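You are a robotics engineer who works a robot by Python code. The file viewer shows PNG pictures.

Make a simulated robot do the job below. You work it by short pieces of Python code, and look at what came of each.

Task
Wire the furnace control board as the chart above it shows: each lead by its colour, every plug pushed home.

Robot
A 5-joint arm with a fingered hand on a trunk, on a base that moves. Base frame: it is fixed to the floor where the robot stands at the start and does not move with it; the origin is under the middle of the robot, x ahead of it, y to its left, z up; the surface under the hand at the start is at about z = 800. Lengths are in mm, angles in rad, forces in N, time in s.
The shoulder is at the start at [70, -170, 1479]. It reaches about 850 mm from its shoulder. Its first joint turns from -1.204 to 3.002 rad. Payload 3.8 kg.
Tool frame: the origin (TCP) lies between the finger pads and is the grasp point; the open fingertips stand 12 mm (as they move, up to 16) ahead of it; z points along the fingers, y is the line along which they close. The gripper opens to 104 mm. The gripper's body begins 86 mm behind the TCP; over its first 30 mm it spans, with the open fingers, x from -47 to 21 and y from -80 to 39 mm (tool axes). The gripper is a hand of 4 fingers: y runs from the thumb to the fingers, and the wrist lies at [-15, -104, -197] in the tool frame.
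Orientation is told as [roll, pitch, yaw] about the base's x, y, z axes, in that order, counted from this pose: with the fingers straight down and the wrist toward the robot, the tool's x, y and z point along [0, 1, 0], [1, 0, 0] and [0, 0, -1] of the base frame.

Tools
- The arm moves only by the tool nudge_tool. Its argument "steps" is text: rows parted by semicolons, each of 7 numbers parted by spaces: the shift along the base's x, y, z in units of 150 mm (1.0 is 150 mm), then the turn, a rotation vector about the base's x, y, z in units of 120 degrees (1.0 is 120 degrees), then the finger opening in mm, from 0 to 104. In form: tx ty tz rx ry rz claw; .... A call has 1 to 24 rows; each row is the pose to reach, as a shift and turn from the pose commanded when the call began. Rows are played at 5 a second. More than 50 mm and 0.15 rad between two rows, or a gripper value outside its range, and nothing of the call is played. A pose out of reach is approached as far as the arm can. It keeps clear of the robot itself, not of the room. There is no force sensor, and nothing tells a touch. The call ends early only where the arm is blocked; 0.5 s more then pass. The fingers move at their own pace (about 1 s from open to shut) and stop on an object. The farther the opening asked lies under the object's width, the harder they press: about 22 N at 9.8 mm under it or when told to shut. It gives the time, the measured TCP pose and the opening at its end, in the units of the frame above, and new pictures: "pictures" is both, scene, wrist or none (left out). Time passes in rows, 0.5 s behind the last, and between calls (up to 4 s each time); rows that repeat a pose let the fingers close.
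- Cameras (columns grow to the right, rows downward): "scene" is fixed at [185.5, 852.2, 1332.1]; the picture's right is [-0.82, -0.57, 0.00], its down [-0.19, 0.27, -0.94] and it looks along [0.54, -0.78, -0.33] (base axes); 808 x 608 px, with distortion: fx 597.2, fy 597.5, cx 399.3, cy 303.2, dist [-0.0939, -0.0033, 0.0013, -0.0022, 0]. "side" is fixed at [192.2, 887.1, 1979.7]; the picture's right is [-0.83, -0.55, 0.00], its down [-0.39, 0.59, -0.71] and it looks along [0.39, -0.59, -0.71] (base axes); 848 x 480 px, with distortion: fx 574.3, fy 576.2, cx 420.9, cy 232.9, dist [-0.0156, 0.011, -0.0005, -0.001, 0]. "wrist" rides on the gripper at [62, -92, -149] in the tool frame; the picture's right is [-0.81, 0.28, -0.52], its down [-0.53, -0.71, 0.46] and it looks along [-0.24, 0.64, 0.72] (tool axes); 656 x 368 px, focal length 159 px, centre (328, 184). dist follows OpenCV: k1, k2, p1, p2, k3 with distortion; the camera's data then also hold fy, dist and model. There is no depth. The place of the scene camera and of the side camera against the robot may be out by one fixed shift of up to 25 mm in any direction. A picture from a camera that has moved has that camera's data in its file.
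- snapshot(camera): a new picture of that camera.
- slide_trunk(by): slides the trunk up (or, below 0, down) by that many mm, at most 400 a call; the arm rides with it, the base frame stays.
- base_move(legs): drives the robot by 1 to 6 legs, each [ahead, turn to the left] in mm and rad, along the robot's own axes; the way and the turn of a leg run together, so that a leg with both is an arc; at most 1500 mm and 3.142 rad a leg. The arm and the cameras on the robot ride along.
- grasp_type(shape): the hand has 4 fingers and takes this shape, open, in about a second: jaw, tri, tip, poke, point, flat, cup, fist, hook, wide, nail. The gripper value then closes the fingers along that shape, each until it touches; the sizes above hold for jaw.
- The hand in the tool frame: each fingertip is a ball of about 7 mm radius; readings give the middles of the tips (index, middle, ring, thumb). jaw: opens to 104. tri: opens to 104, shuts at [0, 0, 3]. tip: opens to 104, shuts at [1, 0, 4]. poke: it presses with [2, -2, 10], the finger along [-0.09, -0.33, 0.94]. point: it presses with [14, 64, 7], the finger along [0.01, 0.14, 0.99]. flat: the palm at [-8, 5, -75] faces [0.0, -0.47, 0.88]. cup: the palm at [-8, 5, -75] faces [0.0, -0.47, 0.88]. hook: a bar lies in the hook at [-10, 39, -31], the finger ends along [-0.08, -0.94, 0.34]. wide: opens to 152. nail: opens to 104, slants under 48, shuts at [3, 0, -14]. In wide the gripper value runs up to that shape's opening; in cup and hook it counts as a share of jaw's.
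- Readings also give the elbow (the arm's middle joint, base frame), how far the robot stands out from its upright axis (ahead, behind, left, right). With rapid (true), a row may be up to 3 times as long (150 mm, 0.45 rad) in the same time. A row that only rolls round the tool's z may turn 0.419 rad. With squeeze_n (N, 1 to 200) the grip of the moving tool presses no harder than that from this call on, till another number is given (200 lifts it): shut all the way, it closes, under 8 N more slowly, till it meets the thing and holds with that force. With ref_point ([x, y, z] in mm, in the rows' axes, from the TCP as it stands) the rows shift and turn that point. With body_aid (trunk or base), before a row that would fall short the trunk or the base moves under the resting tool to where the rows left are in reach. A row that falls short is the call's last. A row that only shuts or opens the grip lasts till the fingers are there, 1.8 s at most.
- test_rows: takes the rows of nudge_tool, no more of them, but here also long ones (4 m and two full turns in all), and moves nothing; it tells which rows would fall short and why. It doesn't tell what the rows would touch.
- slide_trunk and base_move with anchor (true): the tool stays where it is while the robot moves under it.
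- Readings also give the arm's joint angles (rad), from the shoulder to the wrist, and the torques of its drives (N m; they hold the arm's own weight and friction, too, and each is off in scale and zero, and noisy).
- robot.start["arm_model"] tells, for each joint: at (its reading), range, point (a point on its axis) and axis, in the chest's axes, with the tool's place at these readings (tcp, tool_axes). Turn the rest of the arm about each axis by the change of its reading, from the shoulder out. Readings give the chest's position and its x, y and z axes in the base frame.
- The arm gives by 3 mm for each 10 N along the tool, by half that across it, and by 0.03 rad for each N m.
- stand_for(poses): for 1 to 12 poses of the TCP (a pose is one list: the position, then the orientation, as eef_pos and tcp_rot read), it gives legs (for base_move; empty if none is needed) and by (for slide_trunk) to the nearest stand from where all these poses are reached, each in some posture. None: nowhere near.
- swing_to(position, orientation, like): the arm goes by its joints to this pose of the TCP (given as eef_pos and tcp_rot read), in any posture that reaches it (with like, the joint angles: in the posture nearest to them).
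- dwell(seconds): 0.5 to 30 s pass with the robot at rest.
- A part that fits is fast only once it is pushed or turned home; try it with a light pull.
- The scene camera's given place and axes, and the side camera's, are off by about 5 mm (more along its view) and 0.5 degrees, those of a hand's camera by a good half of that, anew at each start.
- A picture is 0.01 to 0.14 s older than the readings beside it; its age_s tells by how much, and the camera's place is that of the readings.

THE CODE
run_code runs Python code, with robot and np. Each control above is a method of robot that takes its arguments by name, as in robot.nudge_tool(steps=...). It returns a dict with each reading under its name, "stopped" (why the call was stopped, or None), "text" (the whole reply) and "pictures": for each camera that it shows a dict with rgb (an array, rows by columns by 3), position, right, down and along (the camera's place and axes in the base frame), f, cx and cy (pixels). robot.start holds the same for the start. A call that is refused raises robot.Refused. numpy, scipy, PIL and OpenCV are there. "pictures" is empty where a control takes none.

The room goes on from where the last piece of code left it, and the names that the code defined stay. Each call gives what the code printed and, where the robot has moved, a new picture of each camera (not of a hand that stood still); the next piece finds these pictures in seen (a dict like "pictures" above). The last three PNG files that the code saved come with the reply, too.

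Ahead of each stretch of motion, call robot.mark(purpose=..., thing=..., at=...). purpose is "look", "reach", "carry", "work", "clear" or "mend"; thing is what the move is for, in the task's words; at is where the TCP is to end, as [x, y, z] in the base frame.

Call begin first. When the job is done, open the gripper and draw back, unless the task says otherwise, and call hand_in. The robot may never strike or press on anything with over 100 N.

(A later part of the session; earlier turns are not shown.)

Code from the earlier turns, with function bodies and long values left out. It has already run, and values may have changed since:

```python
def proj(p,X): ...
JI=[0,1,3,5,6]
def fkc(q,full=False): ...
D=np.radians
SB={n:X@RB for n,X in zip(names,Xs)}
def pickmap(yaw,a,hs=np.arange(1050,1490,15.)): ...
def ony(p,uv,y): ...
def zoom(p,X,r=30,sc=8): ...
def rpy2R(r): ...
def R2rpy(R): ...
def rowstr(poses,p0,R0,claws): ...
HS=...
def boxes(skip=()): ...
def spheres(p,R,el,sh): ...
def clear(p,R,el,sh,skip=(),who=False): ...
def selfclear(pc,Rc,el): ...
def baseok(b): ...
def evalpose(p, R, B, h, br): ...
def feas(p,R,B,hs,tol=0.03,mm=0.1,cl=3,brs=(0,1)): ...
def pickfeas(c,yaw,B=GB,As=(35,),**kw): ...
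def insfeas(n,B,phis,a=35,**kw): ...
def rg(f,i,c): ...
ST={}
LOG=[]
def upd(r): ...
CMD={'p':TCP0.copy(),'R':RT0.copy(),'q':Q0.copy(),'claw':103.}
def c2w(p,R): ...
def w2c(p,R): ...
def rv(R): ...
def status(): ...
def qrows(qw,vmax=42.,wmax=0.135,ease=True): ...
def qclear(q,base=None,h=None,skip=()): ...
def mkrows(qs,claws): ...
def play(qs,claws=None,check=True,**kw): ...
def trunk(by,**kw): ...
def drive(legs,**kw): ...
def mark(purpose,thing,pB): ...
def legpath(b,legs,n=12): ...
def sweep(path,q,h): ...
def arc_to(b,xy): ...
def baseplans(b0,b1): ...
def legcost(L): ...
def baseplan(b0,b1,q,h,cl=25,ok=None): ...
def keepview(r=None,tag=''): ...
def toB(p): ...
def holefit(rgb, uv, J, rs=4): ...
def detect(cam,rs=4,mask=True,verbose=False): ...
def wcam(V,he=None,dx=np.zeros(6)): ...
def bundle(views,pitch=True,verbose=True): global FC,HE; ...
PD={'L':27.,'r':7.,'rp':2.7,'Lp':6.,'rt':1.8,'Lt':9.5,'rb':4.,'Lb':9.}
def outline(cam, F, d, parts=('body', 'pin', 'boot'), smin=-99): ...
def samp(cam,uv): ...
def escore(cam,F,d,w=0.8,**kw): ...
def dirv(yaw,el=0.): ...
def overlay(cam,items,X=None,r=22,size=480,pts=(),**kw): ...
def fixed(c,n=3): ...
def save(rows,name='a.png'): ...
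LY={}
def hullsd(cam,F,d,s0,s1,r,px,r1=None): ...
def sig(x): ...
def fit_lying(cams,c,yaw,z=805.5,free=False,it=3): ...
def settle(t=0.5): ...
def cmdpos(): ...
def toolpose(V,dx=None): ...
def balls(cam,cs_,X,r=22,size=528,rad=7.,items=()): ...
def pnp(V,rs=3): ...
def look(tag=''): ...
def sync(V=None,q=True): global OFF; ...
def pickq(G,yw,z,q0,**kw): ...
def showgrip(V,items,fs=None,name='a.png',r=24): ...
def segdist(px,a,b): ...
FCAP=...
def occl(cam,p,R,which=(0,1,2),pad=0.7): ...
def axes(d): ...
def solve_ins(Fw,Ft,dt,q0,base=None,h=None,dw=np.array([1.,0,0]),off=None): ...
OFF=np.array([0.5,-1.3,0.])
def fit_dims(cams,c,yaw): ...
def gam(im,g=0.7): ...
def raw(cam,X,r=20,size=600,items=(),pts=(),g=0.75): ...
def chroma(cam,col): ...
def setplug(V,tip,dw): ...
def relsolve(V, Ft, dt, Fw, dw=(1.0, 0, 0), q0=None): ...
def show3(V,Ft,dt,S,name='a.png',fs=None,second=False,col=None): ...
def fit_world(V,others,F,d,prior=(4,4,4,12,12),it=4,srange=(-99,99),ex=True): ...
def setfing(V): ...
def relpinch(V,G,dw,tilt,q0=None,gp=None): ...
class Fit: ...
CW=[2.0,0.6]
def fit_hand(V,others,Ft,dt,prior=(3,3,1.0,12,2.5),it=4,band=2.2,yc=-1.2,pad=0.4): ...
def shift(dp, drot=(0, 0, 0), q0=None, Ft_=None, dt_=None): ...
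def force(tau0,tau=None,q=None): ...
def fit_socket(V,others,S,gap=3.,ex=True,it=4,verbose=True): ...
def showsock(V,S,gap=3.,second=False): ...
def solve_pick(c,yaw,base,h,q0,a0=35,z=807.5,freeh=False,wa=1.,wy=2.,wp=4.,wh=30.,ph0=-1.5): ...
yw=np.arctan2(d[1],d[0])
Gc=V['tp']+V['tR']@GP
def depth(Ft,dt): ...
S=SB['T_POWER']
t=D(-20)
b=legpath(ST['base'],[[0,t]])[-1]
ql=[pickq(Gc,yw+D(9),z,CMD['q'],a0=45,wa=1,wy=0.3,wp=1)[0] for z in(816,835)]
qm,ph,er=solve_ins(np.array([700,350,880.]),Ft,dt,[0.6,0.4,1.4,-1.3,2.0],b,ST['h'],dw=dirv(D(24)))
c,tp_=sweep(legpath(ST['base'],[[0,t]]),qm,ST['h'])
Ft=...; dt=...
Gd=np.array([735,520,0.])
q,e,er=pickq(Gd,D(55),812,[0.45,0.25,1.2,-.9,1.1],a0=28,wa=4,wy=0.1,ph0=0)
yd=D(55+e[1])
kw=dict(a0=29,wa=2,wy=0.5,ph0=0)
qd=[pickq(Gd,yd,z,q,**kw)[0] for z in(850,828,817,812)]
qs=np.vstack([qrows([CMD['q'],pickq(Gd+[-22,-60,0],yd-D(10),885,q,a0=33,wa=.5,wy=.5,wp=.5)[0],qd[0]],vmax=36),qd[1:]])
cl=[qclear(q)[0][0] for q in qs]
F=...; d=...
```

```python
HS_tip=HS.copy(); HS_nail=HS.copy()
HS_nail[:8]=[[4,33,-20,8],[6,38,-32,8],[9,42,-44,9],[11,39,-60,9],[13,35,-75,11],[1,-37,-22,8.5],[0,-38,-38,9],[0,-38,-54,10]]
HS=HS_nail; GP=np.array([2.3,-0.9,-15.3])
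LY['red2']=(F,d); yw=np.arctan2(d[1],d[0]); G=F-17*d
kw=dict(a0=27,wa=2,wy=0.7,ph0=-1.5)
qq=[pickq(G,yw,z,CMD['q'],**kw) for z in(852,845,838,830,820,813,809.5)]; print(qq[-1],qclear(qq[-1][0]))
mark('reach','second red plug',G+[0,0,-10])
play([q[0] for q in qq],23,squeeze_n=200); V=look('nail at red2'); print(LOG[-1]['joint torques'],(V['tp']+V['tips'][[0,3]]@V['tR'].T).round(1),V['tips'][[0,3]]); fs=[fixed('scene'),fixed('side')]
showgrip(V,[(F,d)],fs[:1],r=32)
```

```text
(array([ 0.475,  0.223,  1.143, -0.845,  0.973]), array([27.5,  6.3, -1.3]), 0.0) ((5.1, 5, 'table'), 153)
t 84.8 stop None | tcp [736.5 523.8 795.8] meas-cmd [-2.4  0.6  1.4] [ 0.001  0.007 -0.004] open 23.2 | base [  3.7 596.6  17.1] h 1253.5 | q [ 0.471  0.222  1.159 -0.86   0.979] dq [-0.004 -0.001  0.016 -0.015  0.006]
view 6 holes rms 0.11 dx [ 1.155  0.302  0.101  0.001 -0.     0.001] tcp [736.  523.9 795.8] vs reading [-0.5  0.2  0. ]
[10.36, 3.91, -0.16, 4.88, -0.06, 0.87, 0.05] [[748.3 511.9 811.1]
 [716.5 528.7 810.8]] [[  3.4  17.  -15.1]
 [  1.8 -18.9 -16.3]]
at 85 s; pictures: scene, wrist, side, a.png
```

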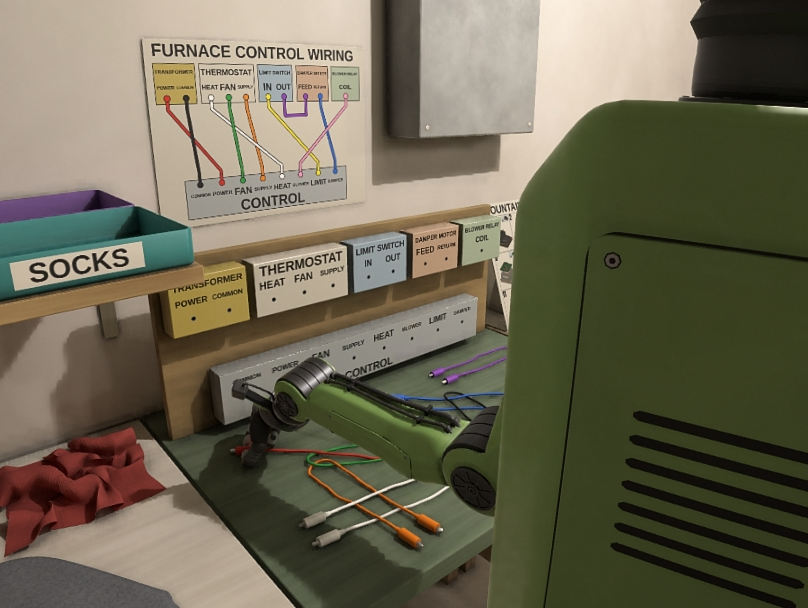

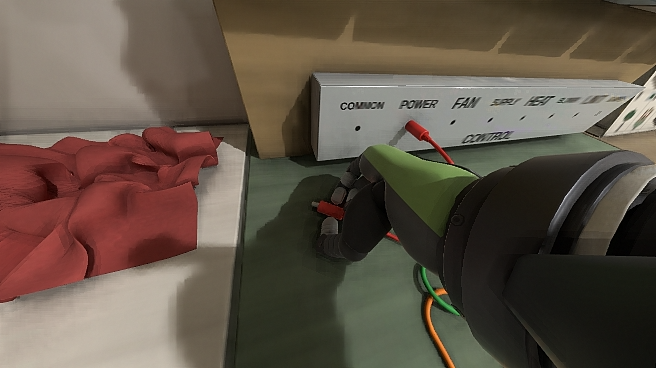

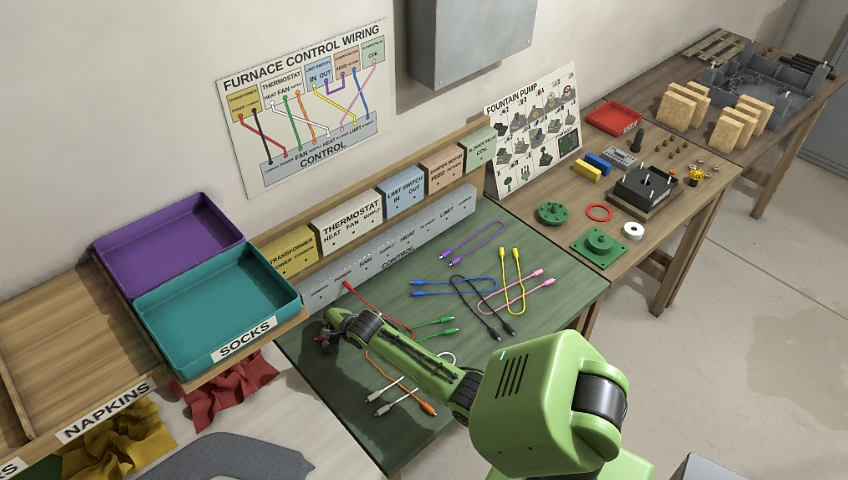

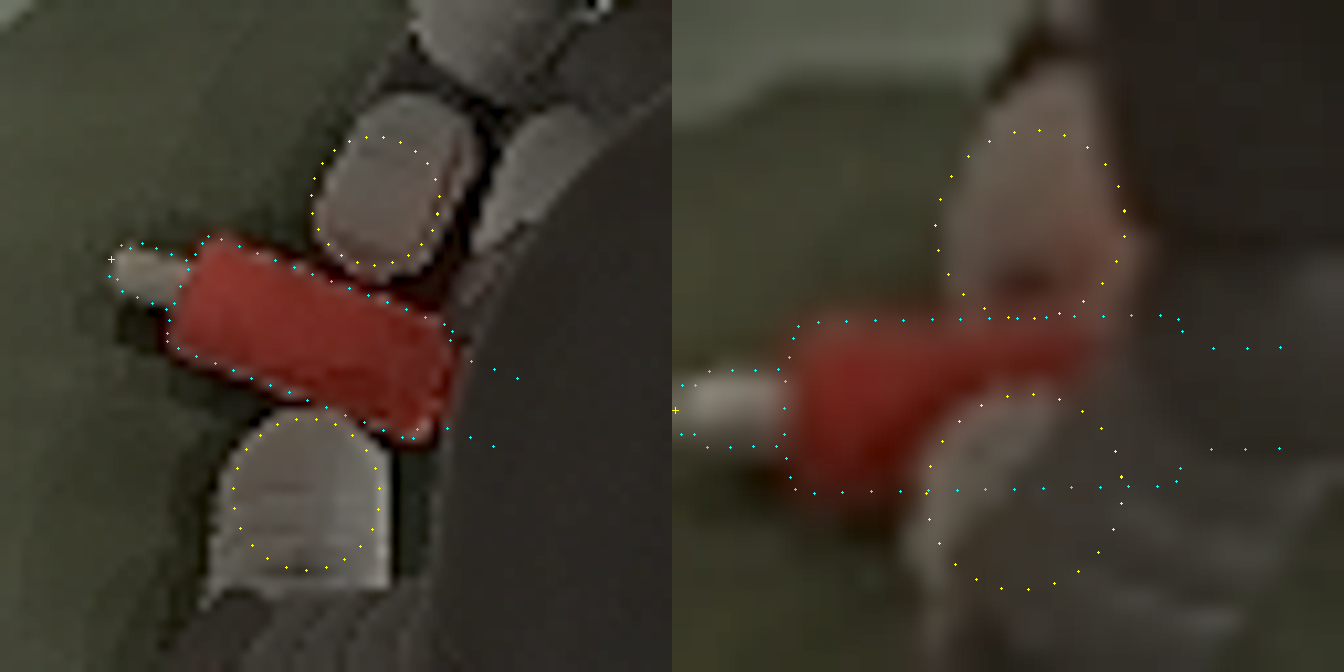

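```python
q=pickq(G+[1.5,0,0],yw,806.5,CMD['q'],**kw)[0]
play([q],23); print(LOG[-1]['joint torques'],(ST['p']+ST['tips'][[0,3]]@ST['R'].T).round(1))
play([q],0,squeeze_n=5); V=look('nail grip red2'); print(LOG[-1]['joint torques'],(V['tp']+V['tips'][[0,3]]@V['tR'].T).round(1),V['tips'][[0,3]]); fs=[fixed('scene'),fixed('side')]
def setfing(V):
    tt=V['tips'][3]; ip=(1,tt[1]-17,-22) if tt[2]<-8 else (0,tt[1]*0.6-15,-16)
    FCAP[0]=(tuple(tt),ip,7.8,8.6); FCAP[1]=(ip,(0,-36,-52),8.6,10.5); FCAP[2]=((0,-36,-52),(0,-30,-80),12,17)
setfing(V); Ft,dt=fit_hand(V,fs[:1],V['tR'].T@(F-V['tp']),V['tR'].T@d,prior=(3,3,1.5,12,4)); print(V['tp']+V['tR']@Ft,V['tR']@dt)
def depth(Ft,dt):
    c=ST['tips'][[0,3]].mean(0); e1,_=axes(dt); v=c-Ft; return 'pinch at s=%.1f, plug axis %.1f mm beyond the tips'%(v@dt,-(v@e1))
print(depth(Ft,dt)); showgrip(V,[(V['tp']+V['tR']@Ft,V['tR']@dt)],fs[:1],r=26)
```

```text
t 85.3 stop None | tcp [738.  524.4 795.1] meas-cmd [-2.2  1.   3.4] [ 0.005  0.003 -0.006] open 23.8 | base [  3.4 596.7  17.1] h 1253.6 | q [ 0.478  0.222  1.143 -0.852  0.977] dq [-0.003  0.     0.02  -0.022  0.006]
[10.88, 4.07, -0.41, 4.18, -0.03, 0.73, -0.03] [[751.7 511.2 809.7]
 [719.7 529.2 808.7]]
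t 86.8 stop None | tcp [738.9 523.4 795. ] meas-cmd [-1.4  0.2  3.4] [ 0.002  0.005 -0.007] open 9.1 | base [  3.4 596.6  17.1] h 1253.5 | q [ 0.476  0.222  1.141 -0.85   0.977] dq [-0.005  0.     0.018 -0.02   0.006]
view 6 holes rms 0.12 dx [ 0.859 -1.12  -0.032  0.001 -0.     0.   ] tcp [737.1 523.9 793.6] vs reading [-1.8  0.5 -1.4]
[10.08, 4.46, -0.15, 4.91, -0.07, 0.53, 0.02] [[745.2 516.5 808.4]
 [723.4 526.4 808.9]] [[  4.8  11.  -14. ]
 [  2.8 -12.8 -16. ]]
in hand: moved [-0.7 -2.5 -1.6  0.6 -7. ] sd [0.4 1.3 0.8 3.7 2.4] | s=-15 pt [  3.4  -1.4 -14.4] tilt 28.2 skew -0.9
[741.324 534.602 807.806] [ 0.502  0.865 -0.013]
pinch at s=-14.9, plug axis 0.7 mm beyond the tips
at 87 s; pictures: scene, wrist, side, a.png
```

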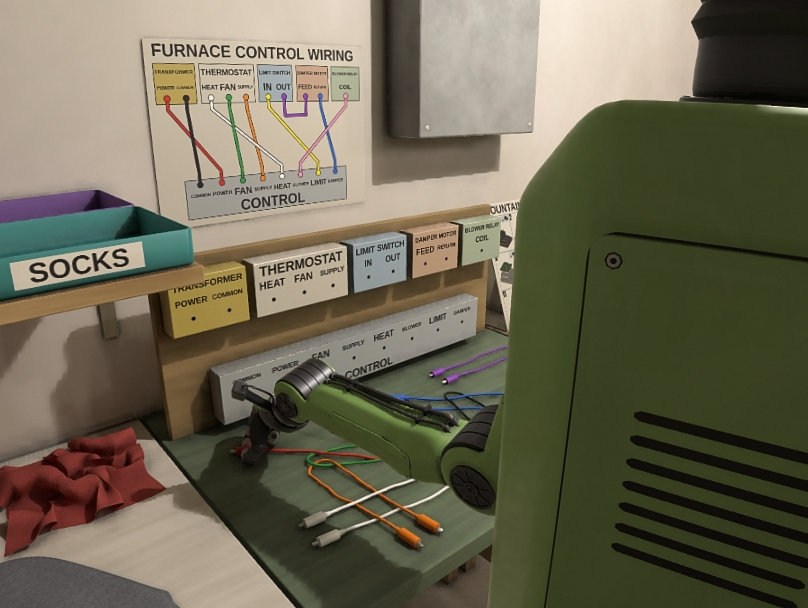

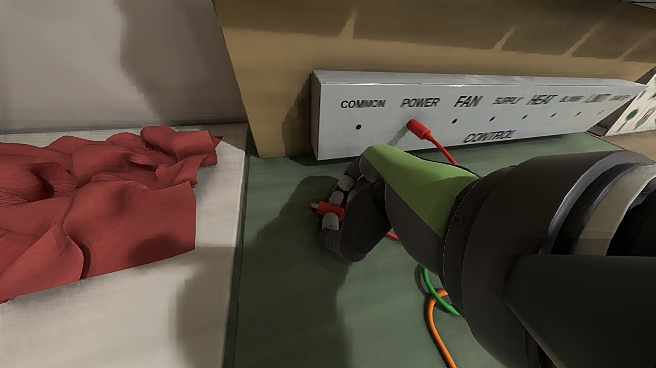

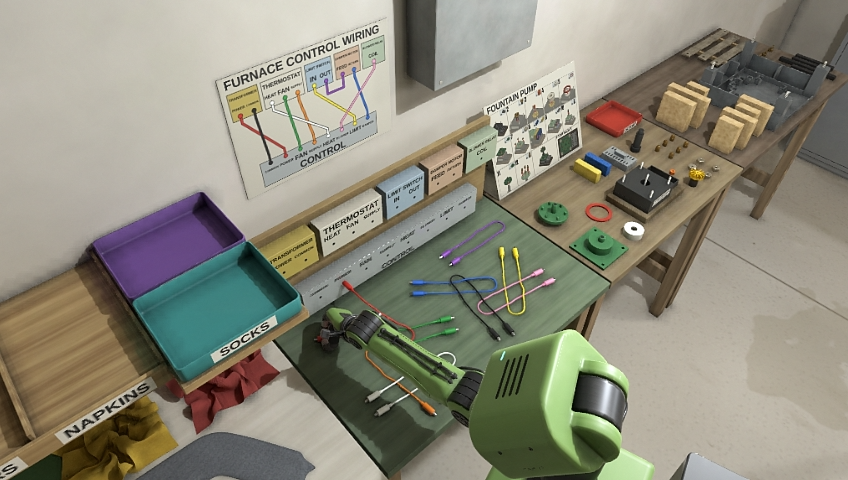

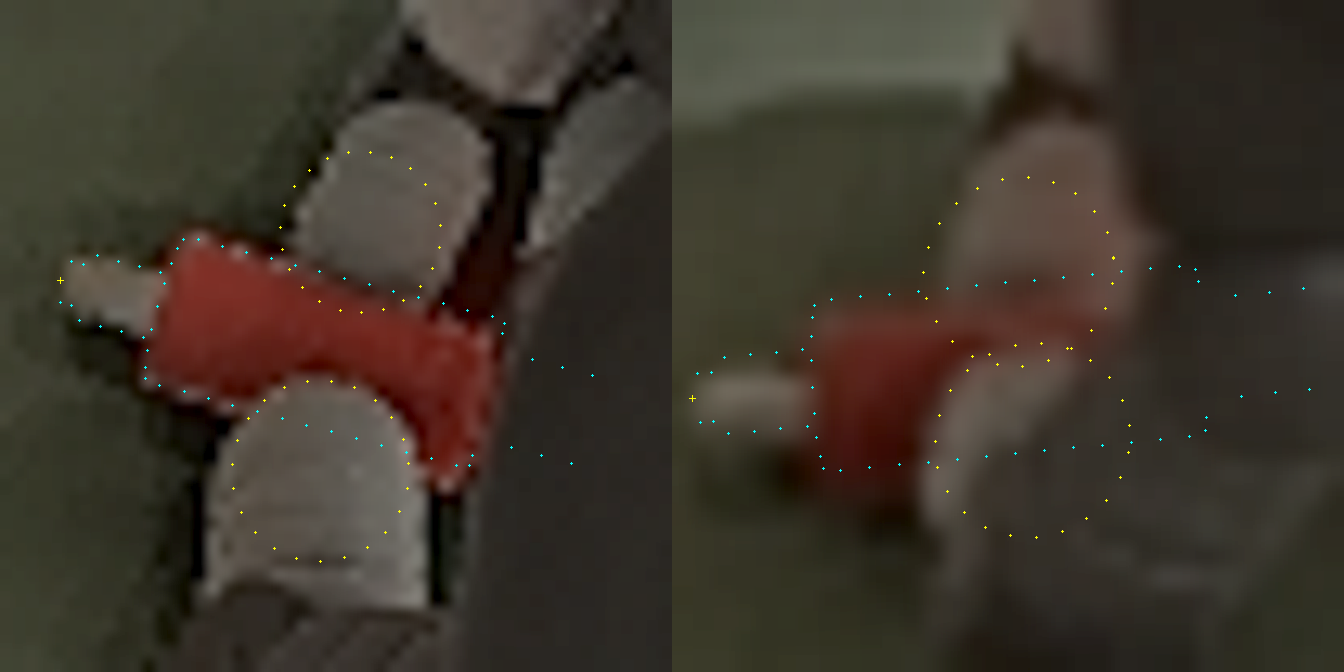

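```python
mark('carry','second red plug to TRANSFORMER POWER',SB['T_POWER']-[37,0,0])
qq=[pickq(G+[1.5,0,0],yw,z,CMD['q'],**kw)[0] for z in(814,822,830,840,852)]
play(qq); V=look('nail lifted red2'); sync(V); print(LOG[-1]['joint torques'],V['tips'][[0,3]]); fs=[fixed('scene'),fixed('side')]
setfing(V); Ft,dt=fit_hand(V,fs[:1],Ft,dt,prior=(3,3,1.5,12,4),it=5); print(V['tp']+V['tR']@Ft,V['tR']@dt)
print(depth(Ft,dt)); showgrip(V,[(V['tp']+V['tR']@Ft,V['tR']@dt)],fs[:1],r=26)
```

```text
t 88.3 stop None | tcp [741.4 522.4 839.4] meas-cmd [ 0.6 -0.8  2.5] [-0.002  0.003 -0.003] open 8.9 | base [  3.7 596.6  17.1] h 1253.5 | q [ 0.49   0.236  1.276 -0.998  0.984] dq [ 0.004  0.001  0.001 -0.008 -0.001]
view 7 holes rms 0.06 dx [-0.049 -0.632  0.38   0.001 -0.002  0.   ] tcp [740.  522.3 838.7] vs reading [-1.5 -0.1 -0.7]
[11.01, 4.29, -0.42, 5.05, -0.02, 0.82, 0.0] [[  2.9  11.  -14. ]
 [  2.8 -12.9 -14.8]]
in hand: moved [-0.1  2.5 -0.1  5.3 11.7] sd [0.2 1.  0.7 3.9 2.6] | s=-15 pt [  2.1  -1.5 -12.3] tilt 33.5 skew 10.7
[746.626 531.034 849.042] [ 0.674  0.732 -0.103]
pinch at s=-15.5, plug axis 2.1 mm beyond the tips
at 88 s; pictures: scene, wrist, side, a.png
```

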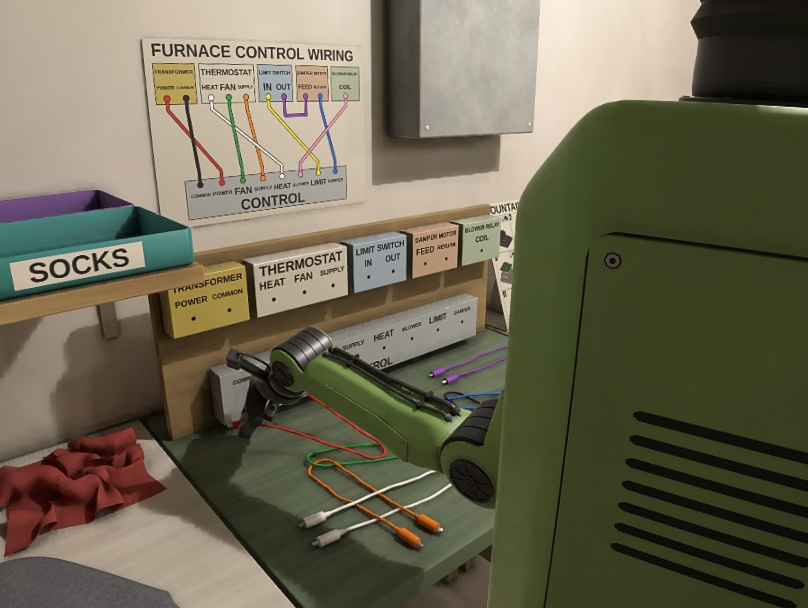

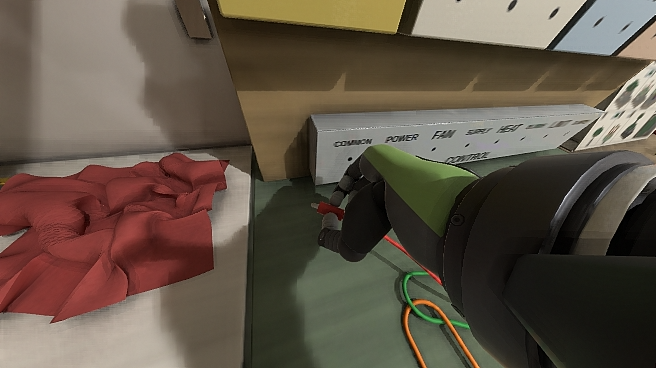

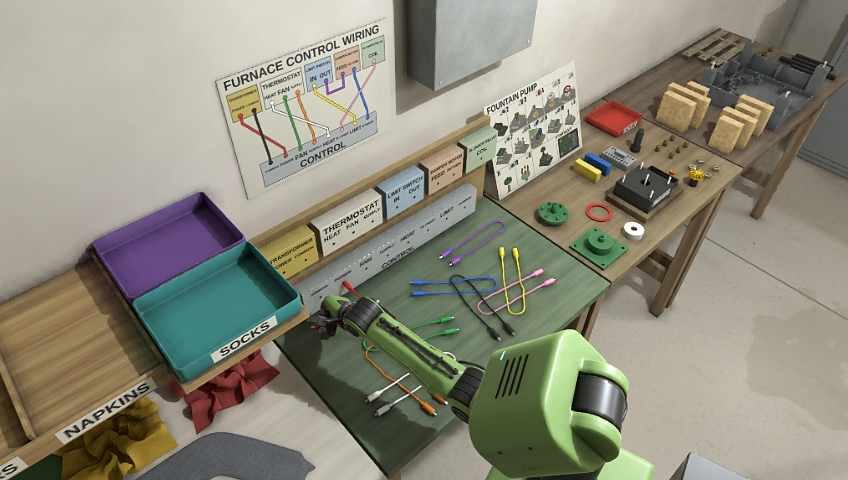

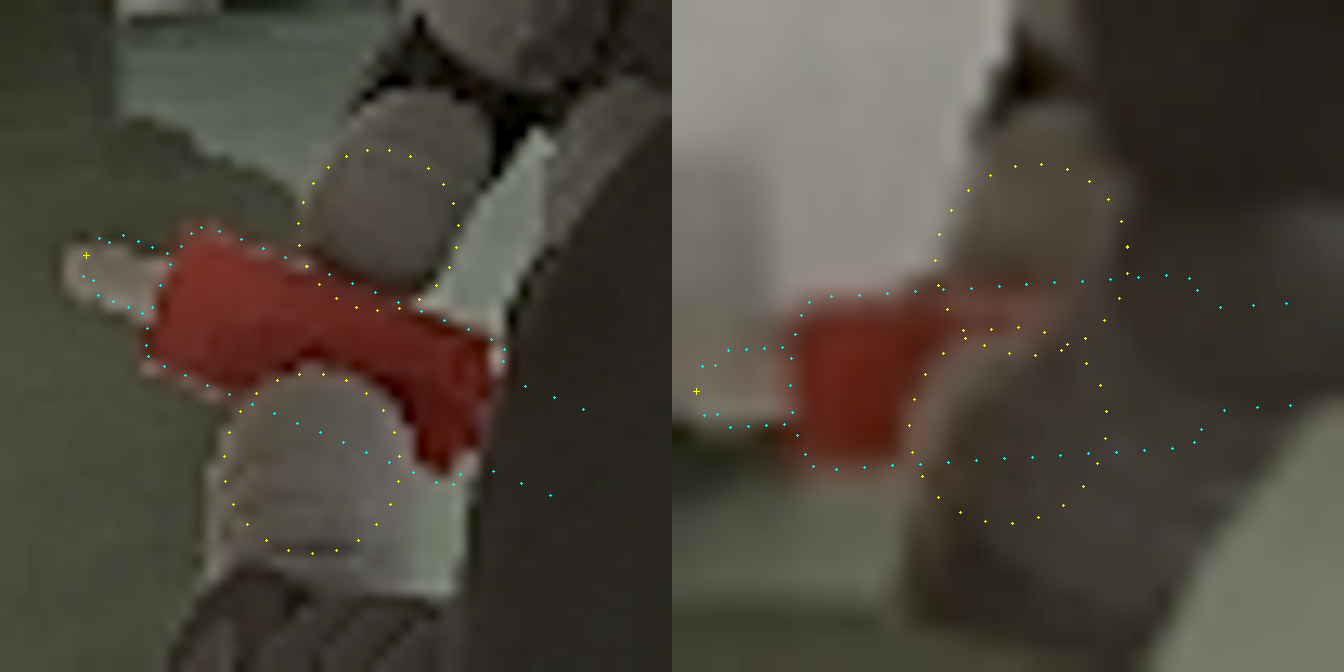

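```python
PD.update(rp=2.7,Lp=7.6,Lt=9.8,rt=1.5)
class Fit:
    def __init__(s,cam,F,d,srange=(-99,99),band=2.4,excl=None,pin=True):
        s.cam=cam; u,v=np.round(proj(cam,F-d*12)[0]).astype(int); H,W=cam['rgb'].shape[:2]; L=PD['L']; s.pin=pin
        yy,xx=np.mgrid[max(v-50,0):min(v+51,H),max(u-50,0):min(u+51,W)]; px=np.c_[xx.ravel(),yy.ravel()].astype(float)
        a,b=proj(cam,[F,F-d*L]); ax=(a-b)/np.linalg.norm(a-b); nn=np.array([-ax[1],ax[0]]); S=(px-a)@ax/np.linalg.norm(a-b)*L; T=(px-a)@nn
        s.px=px; s1,s2,s3=s.sd(F,d); sd=np.minimum(s1,s2); isb=s2<s1
        isp=(s3<s1)&(s1>1.3)&(abs(s3)<band*0.85)&pin
        k=((abs(sd)<band)&(~isb|(S>-L-PD['Lb']+0.5))&(~(pin&(s3<1.0)&(s3>-1.0)&(s1>-0.5)))|isp)&(S>srange[0])&(S<srange[1])
        if excl is not None: k&=~excl(px)
        s.px=px[k]; s.I=cam['rgb'][s.px[:,1].astype(int),s.px[:,0].astype(int)].astype(float); S=S[k];T=T[k]; isp=isp[k]; s.sd0=np.where(isp,s3[k],sd[k]); isb=isb[k]
        hw=-s1.min(); g=np.where(abs(T)>hw+s1[k]-0.3,np.where(T>0,0,1)+np.where(S<-L/2,6,0),np.where(S>-L/2,2,3))
        g=np.where((g==2)&(abs(T)<hw*0.43),4,g); g=np.where((g==2)&(T<0),5,g); g=np.where(isb|(g==3),np.where(T>0,8,9),g); g=np.where(isp,np.where(T>0,10,11),g)
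        s.G=[np.where(g==i)[0] for i in range(12)]; s.G=[i for i in s.G if len(i)>=5 and (s.sd0[i]<-0.3).sum()>=1 and (s.sd0[i]>0.3).sum()>=2]; s.S=S; s.isp=isp; s.bl=0.42 if 'dist' in cam else 0.3
    def sd(s,F,d):
        c=s.cam
        return hullsd(c,F,d,-PD['L'],0,PD['r'],s.px),hullsd(c,F,d,-PD['L']+2,-PD['L']-PD['Lb']-4,PD['rb']+.2,s.px,PD['rb1']-.5),np.minimum(hullsd(c,F,d,-3,PD['Lp'],PD['rp'],s.px),hullsd(c,F,d,PD['Lp']-3,PD['Lt'],PD['rp'],s.px,PD['rt']+.2))
    def res(s,F,d):
        if not s.G: return np.zeros(0)
        s1,s2,s3=s.sd(F,d); al=sig(-np.where(s.isp,s3,np.minimum(s1,s2))/s.bl); out=[]
        for i in s.G:
            a=al[i]; A=np.c_[a,1-a,a*s.sd0[i]*0.3,a*(s.S[i]-s.S[i].mean())*0.05,(1-a)*(s.S[i]-s.S[i].mean())*0.05]
            k=np.linalg.solve(A.T@A+np.diag([1e-3,1e-3,.15,.05,.05]),A.T@s.I[i]); e=A@k-s.I[i]; m=e.mean(1,keepdims=True)
            out.append(((e-m)*CW[0]+m*(0.8 if s.isp[i[0]] else CW[1])).ravel())
        return np.concatenate(out)/8
Ft,dt=fit_hand(V,fs[:1],Ft,dt,prior=(3,3,1.5,12,6),it=5); print(depth(Ft,dt))
S=SB['T_POWER']; qi,ph,er=solve_ins(S-[20,0,0],Ft,dt,[0.9,0.2,1.2,-1.6,2.1]); print(qi,ph,er,qclear(qi),qclear(solve_ins(S,Ft,dt,qi)[0]))
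qm=solve_ins(S+[-55,-25,-75],Ft,dt,qi,dw=dirv(D(18)))[0]
qs=qrows([CMD['q'],qm,qi],vmax=34,wmax=0.12); cl=[qclear(q)[0][0] for q in qs]; print(cl)
if min(cl)>8 and er<0.1:
    play(qs,0,squeeze_n=12); V=look('pre T_POWER'); setfing(V); fs=[fixed('scene'),fixed('side')]
    Ft,dt=fit_hand(V,fs[:1],Ft,dt,prior=(3,3,1.5,12,6)); print(depth(Ft,dt)); fs=show3(V,Ft,dt,S,fs=fs,second=True)
```

```text
in hand: moved [-0.2 -0.3 -0.4 -2.6 -3.5] sd [0.3 0.8 0.5 2.2 1.4] | s=-15 pt [  2.2  -1.9 -12.6] tilt 30.9 skew 7.2
pinch at s=-15.3, plug axis 1.9 mm beyond the tips
[ 0.864  0.18   1.268 -1.649  1.993] 36.9 0.0 ((19.7, 29, 'shelf'), 171) ((2.3, 0, 'upper'), 178)
[28.1, 34.4, 39.2, 42.7, 43.1, 40.3, 42.5, 41.2, 33.6, 24.2, 19.7]
t 91.1 stop None | tcp [ 772.1  558.9 1003.1] meas-cmd [-2.7 -0.2 -0.3] [ 0.002 -0.    -0.003] open 7.7 | base [  3.7 596.6  17.1] h 1253.5 | q [ 0.857  0.18   1.285 -1.656  1.998] dq [-0.007  0.     0.017 -0.007  0.005]
view 4 holes rms 0.11 dx [ 1.218 -1.938 -1.359  0.001 -0.    -0.   ] tcp [ 771.6  557.4 1003. ] vs reading [-0.6 -1.5 -0.1]
in hand: moved [ 0.5  2.9  1.4  2.7 -5.2] sd [0.2 0.4 0.2 1.7 1.2] | s=-15 pt [ 1.  -0.5 -9.9] tilt 33.6 skew 1.9
pinch at s=-15.9, plug axis 4.8 mm beyond the tips
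pin tip - hole [-11.34   1.86  -2.84] dir [0.995 0.098 0.019] tips [[4.4, 9.9, -13.6], [1.6, -12.9, -15.1]] torque [13.48  2.83  4.44  0.66  0.  ]
at 91 s; pictures: scene, wrist, side, a.png
```

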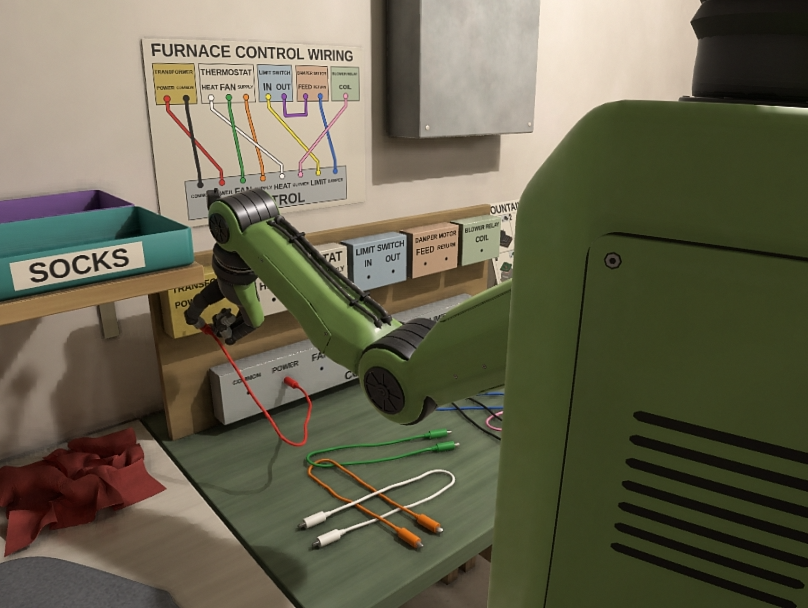

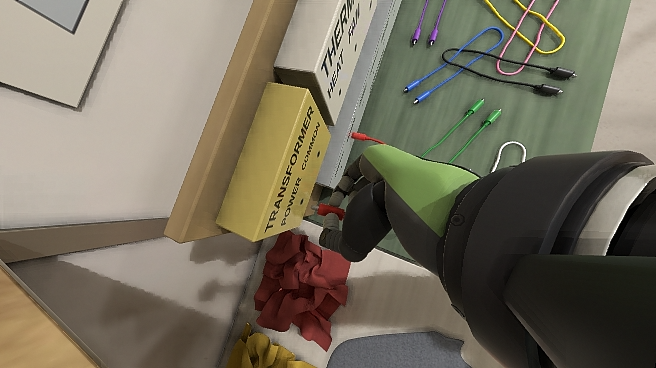

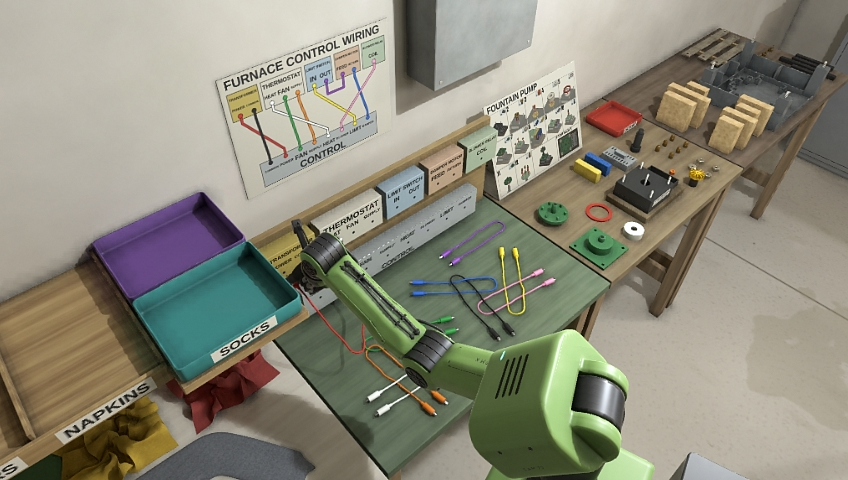

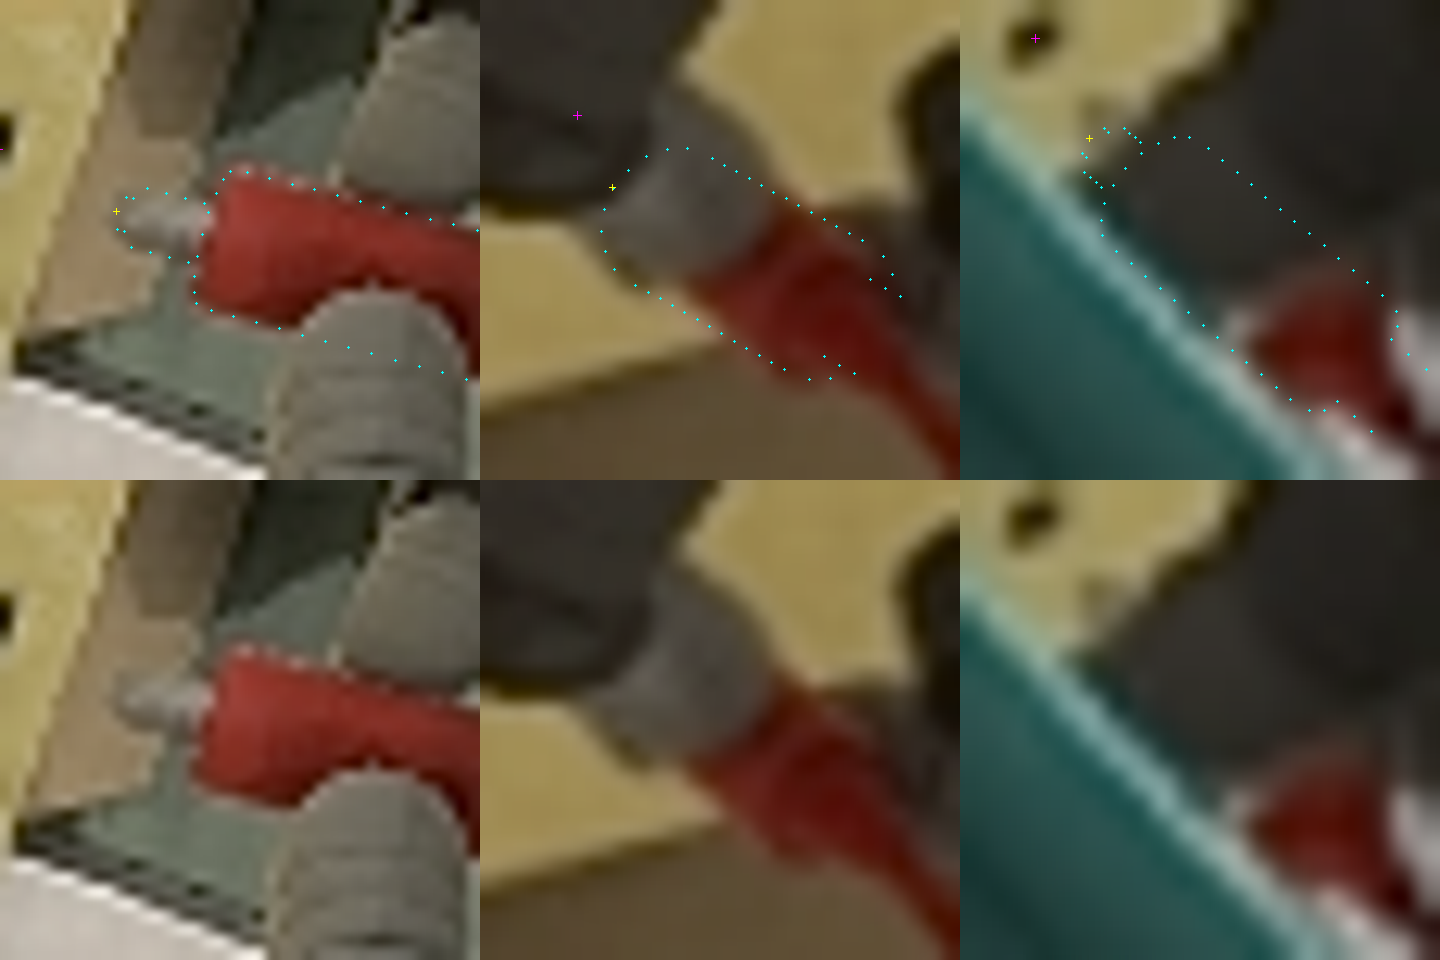

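```python
mark('work','second red plug into TRANSFORMER POWER',S-[12,0,10])
q1_=relsolve(V,Ft,dt,S-[16,0,0]); q2_=relsolve(V,Ft,dt,S-[13,0,0]); print(qclear(q2_),qclear(relsolve(V,Ft,dt,S)))
play([(CMD['q']+q1_)/2,q1_,q2_]); V=look('near T_POWER'); setfing(V); fs=[fixed('scene'),fixed('side')]
Ft,dt=fit_hand(V,fs[:1],Ft,dt,prior=(3,3,1.5,12,6)); print(depth(Ft,dt)); fs=show3(V,Ft,dt,S,fs=fs,second=True); T0=np.array(LOG[-1]['joint torques'])[JI]
```

```text
((17.0, 29, 'shelf'), 175) ((4.6, 0, 'upper'), 179)
t 92.0 stop None | tcp [ 780.1  559.3 1007.3] meas-cmd [-3.4 -0.3  0.4] [ 0.001 -0.001 -0.005] open 7.1 | base [  3.8 596.5  17.1] h 1253.5 | q [ 0.895  0.175  1.222 -1.656  2.107] dq [-0.009  0.     0.017 -0.008  0.006]
view 3 holes rms 0.06 dx [ 0.182 -2.151 -1.309  0.001  0.    -0.002] tcp [ 780.5  558.2 1006.3] vs reading [ 0.4 -1.  -1. ]
in hand: moved [ 0.2 -0.9 -0.7 -4.1  1.4] sd [0.2 0.3 0.2 1.6 1.1] | s=-15 pt [  1.7  -1.2 -10.6] tilt 29.4 skew 3.3
pinch at s=-15.3, plug axis 4.6 mm beyond the tips
pin tip - hole [-2.61 -1.42  1.96] dir [ 0.997 -0.066  0.039] tips [[4.4, 9.9, -13.6], [3.1, -13.9, -15.8]] torque [14.26  2.52  4.28  0.61 -0.03]
at 92 s; pictures: scene, wrist, side, a.png
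```

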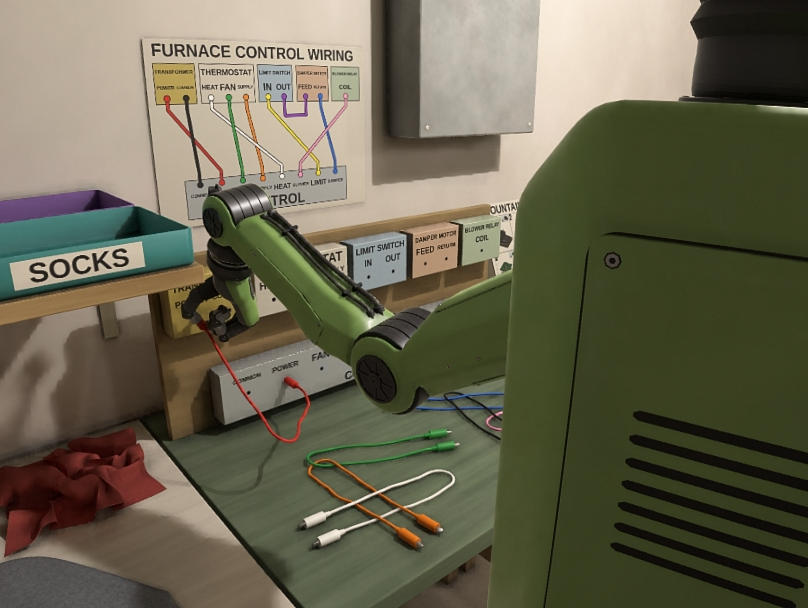

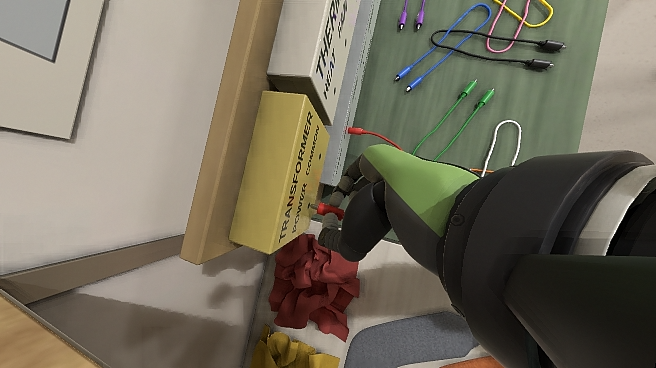

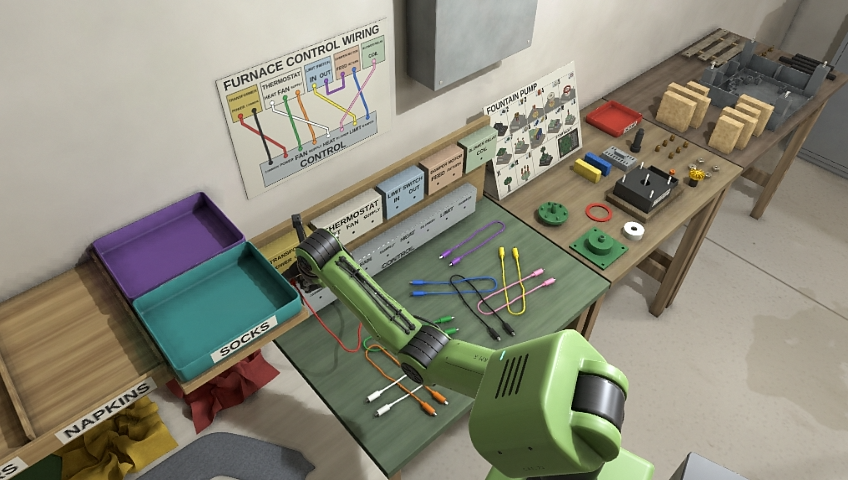

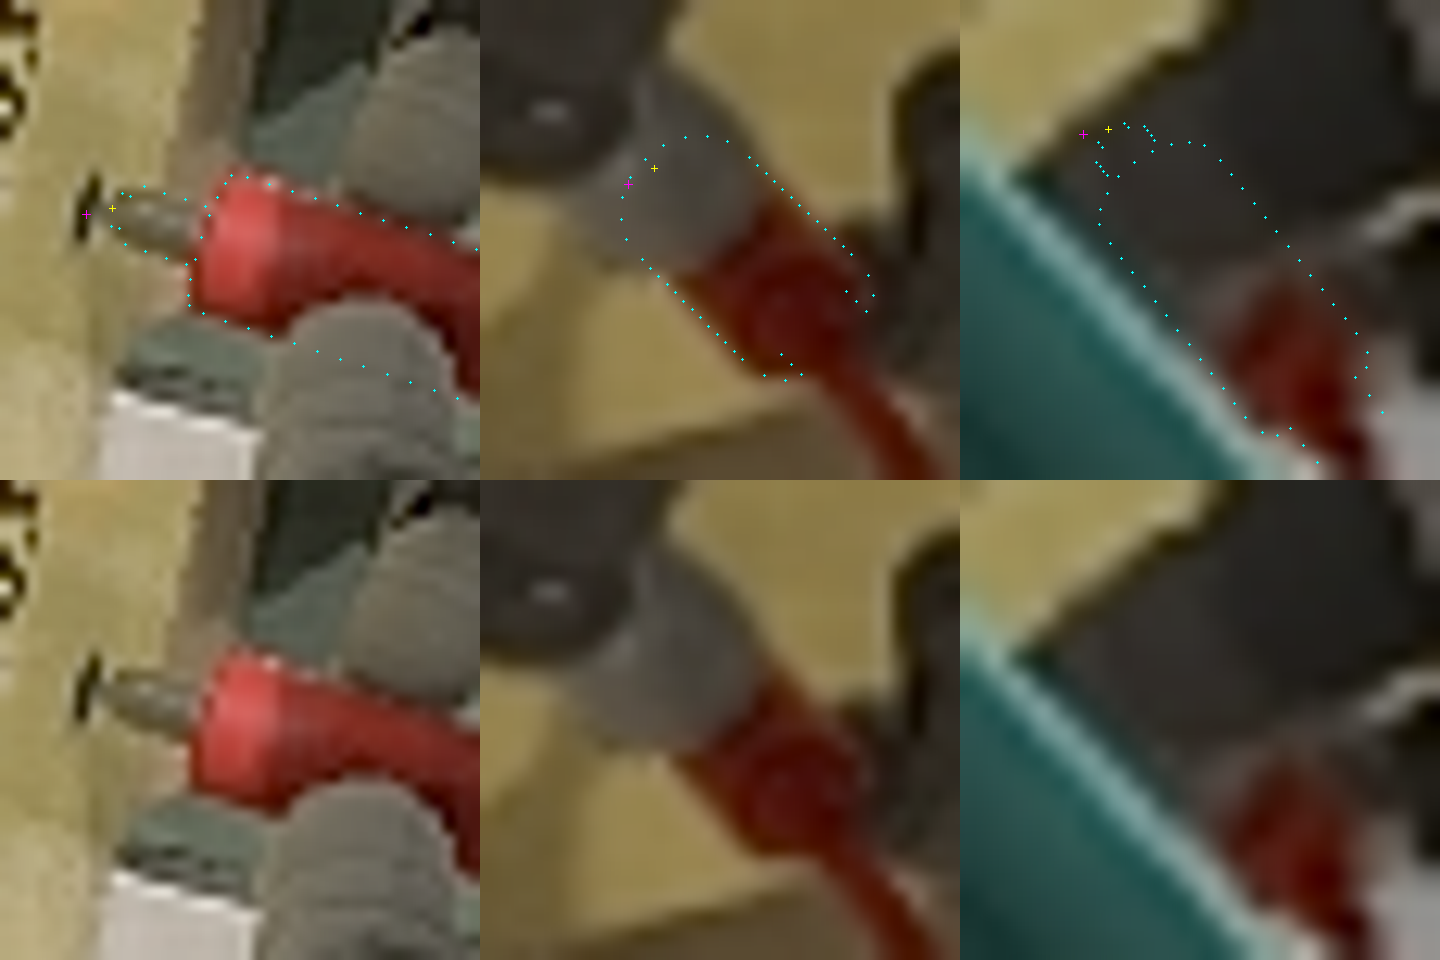

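```python
dw=V['tR']@dt; dm=dw*0.4+np.array([.6,0,0]); dm/=np.linalg.norm(dm)
qq=[relsolve(V,Ft,dt,S+[x,0,-0.2]-9.8*dm,dw=dm) for x in(-2.3,-1.2,0.3,1.8,3.2)]
play(qq); V=look('tip in T_POWER'); print(force(T0)); Fw,dw=showsock(V,S,6.6,second=True)
```

```text
t 93.5 stop None | tcp [ 784.8  558.4 1005.9] meas-cmd [-3.9 -1.6  0.6] [-0.     0.001 -0.002] open 7.4 | base [  3.4 596.6  17.1] h 1253.5 | q [ 0.932  0.176  1.152 -1.648  2.053] dq [-0.009  0.001  0.02  -0.013  0.003]
view 3 holes rms 0.08 dx [-0.862 -2.555 -0.265 -0.001  0.001 -0.001] tcp [ 785.5  557.2 1004.4] vs reading [ 0.6 -1.3 -1.5]
[2.9 0.3 0.7]
gap 8.5 yaw 1.3 pitch 1.1 [-0.2 -1.2] sd [0.2 0.5 2. ]
camera to face 45 in tool [  0.1  -0.6 -10.6] [0.86 0.02 0.52]
at 94 s; pictures: scene, wrist, side, a.png
```

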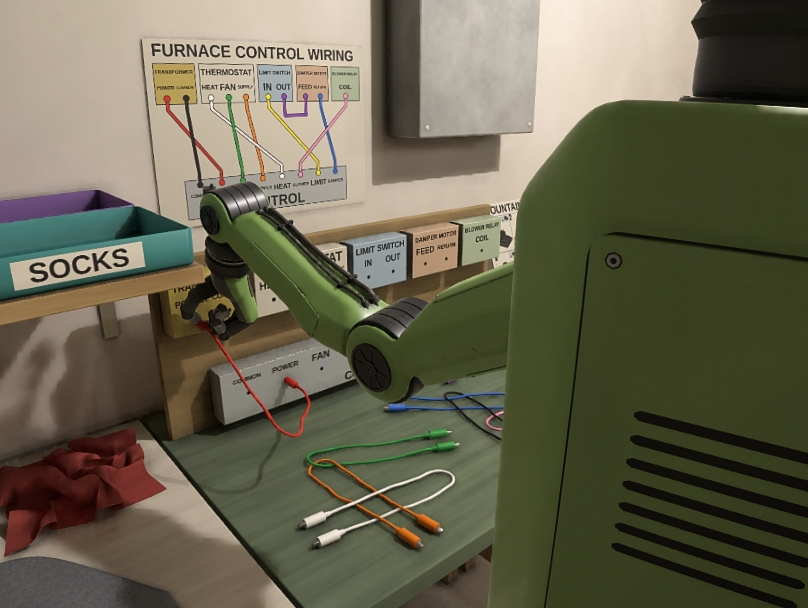

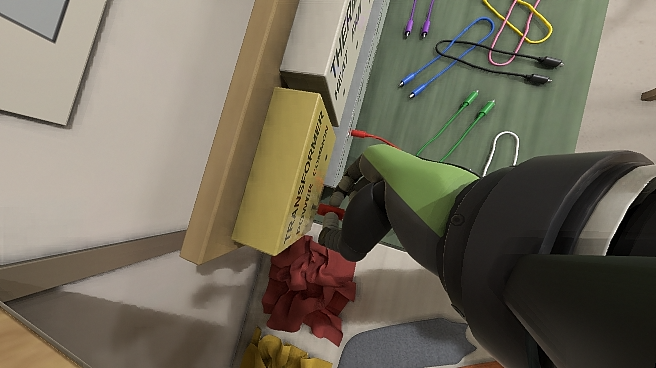

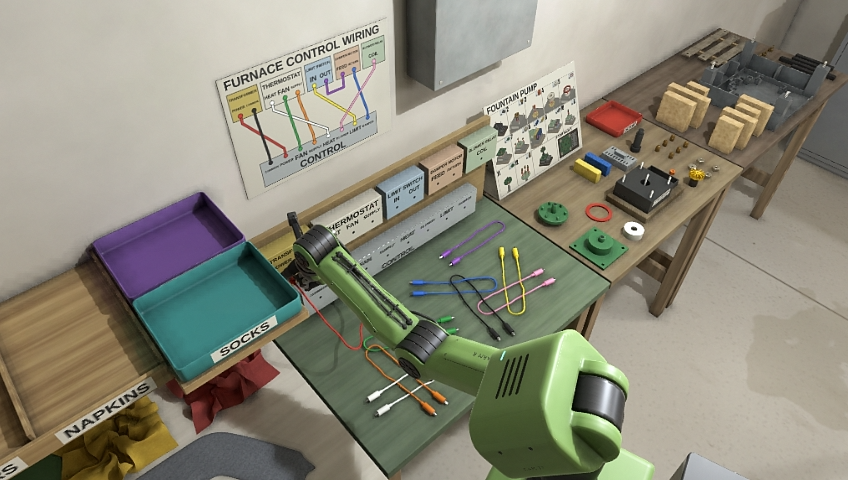

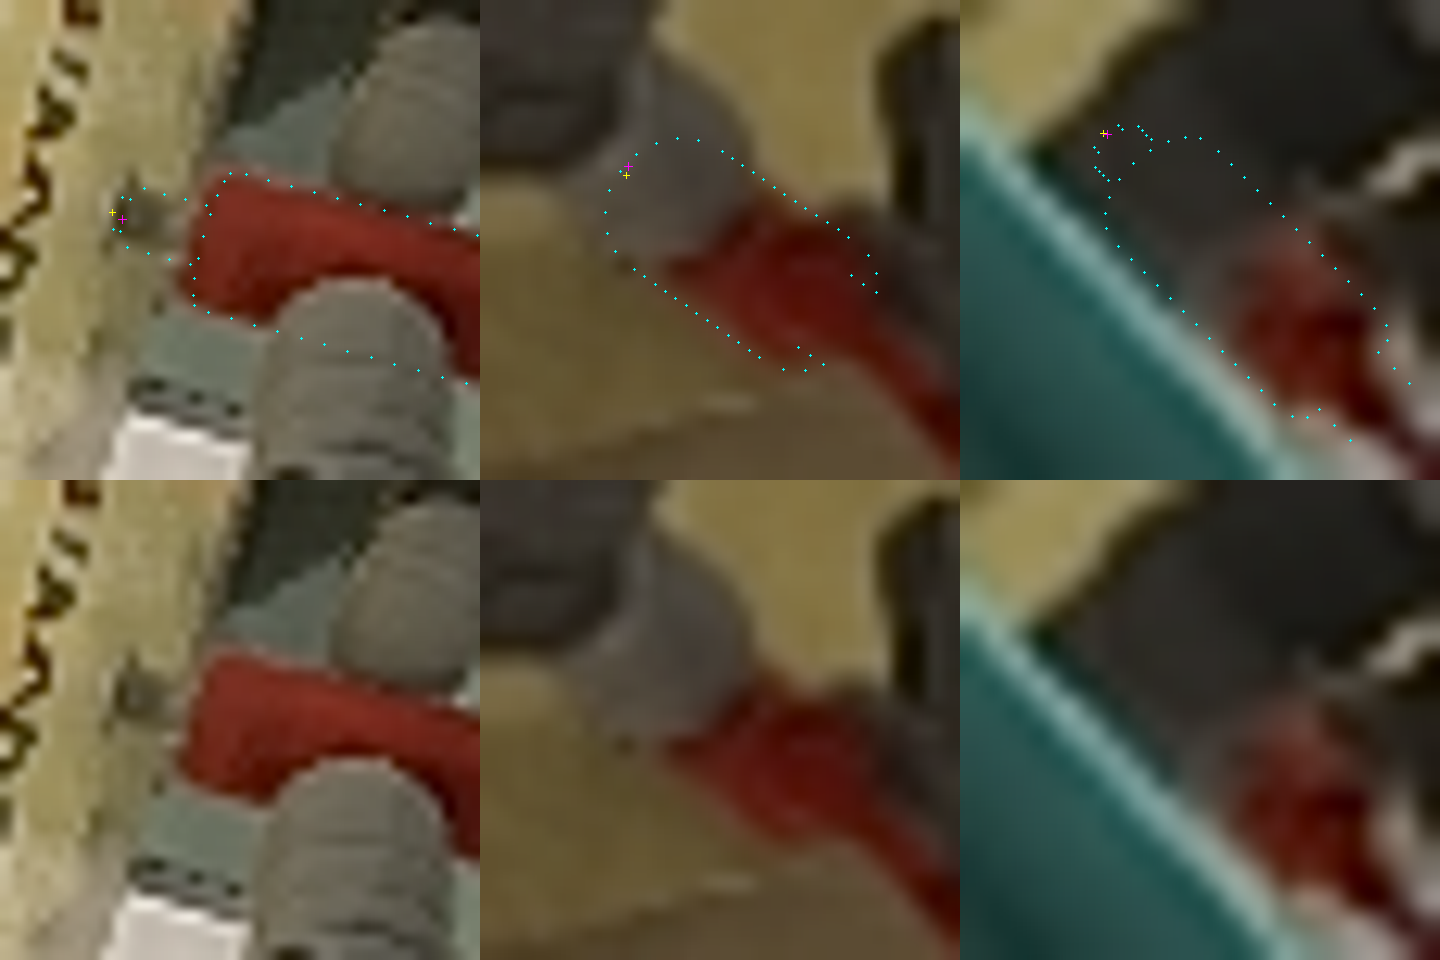

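```python
play([shift([1.0*k,0,min(0.5*k,1.2+0.1*k)]) for k in(1,2,3,4,5)],0,squeeze_n=16); V=look('push T_POWER'); print(force(T0)); Fw,dw=showsock(V,S,3,second=True)
```

```text
t 94.8 stop None | tcp [ 788.   559.  1005.5] meas-cmd [-5.1  1.2 -1.7] [ 0.001  0.006 -0.003] open 6.8 | base [  2.7 594.4  17.1] h 1253.3 | q [ 0.946  0.176  1.126 -1.637  2.053] dq [-0.015  0.     0.028 -0.017  0.006]
view 3 holes rms 0.19 dx [ 1.298 -2.577  0.177  0.    -0.001 -0.001] tcp [ 787.8  557.7 1005.5] vs reading [-0.2 -1.3  0. ]
[7.3 1.7 2. ]
gap 5.6 yaw 1.1 pitch 2.4 [-0.3 -0.1] sd [0.2 0.5 1.2]
camera to face 42 in tool [  0.5  -0.1 -10.3] [0.87 0.   0.5 ]
at 95 s; pictures: scene, wrist, side, a.png
```

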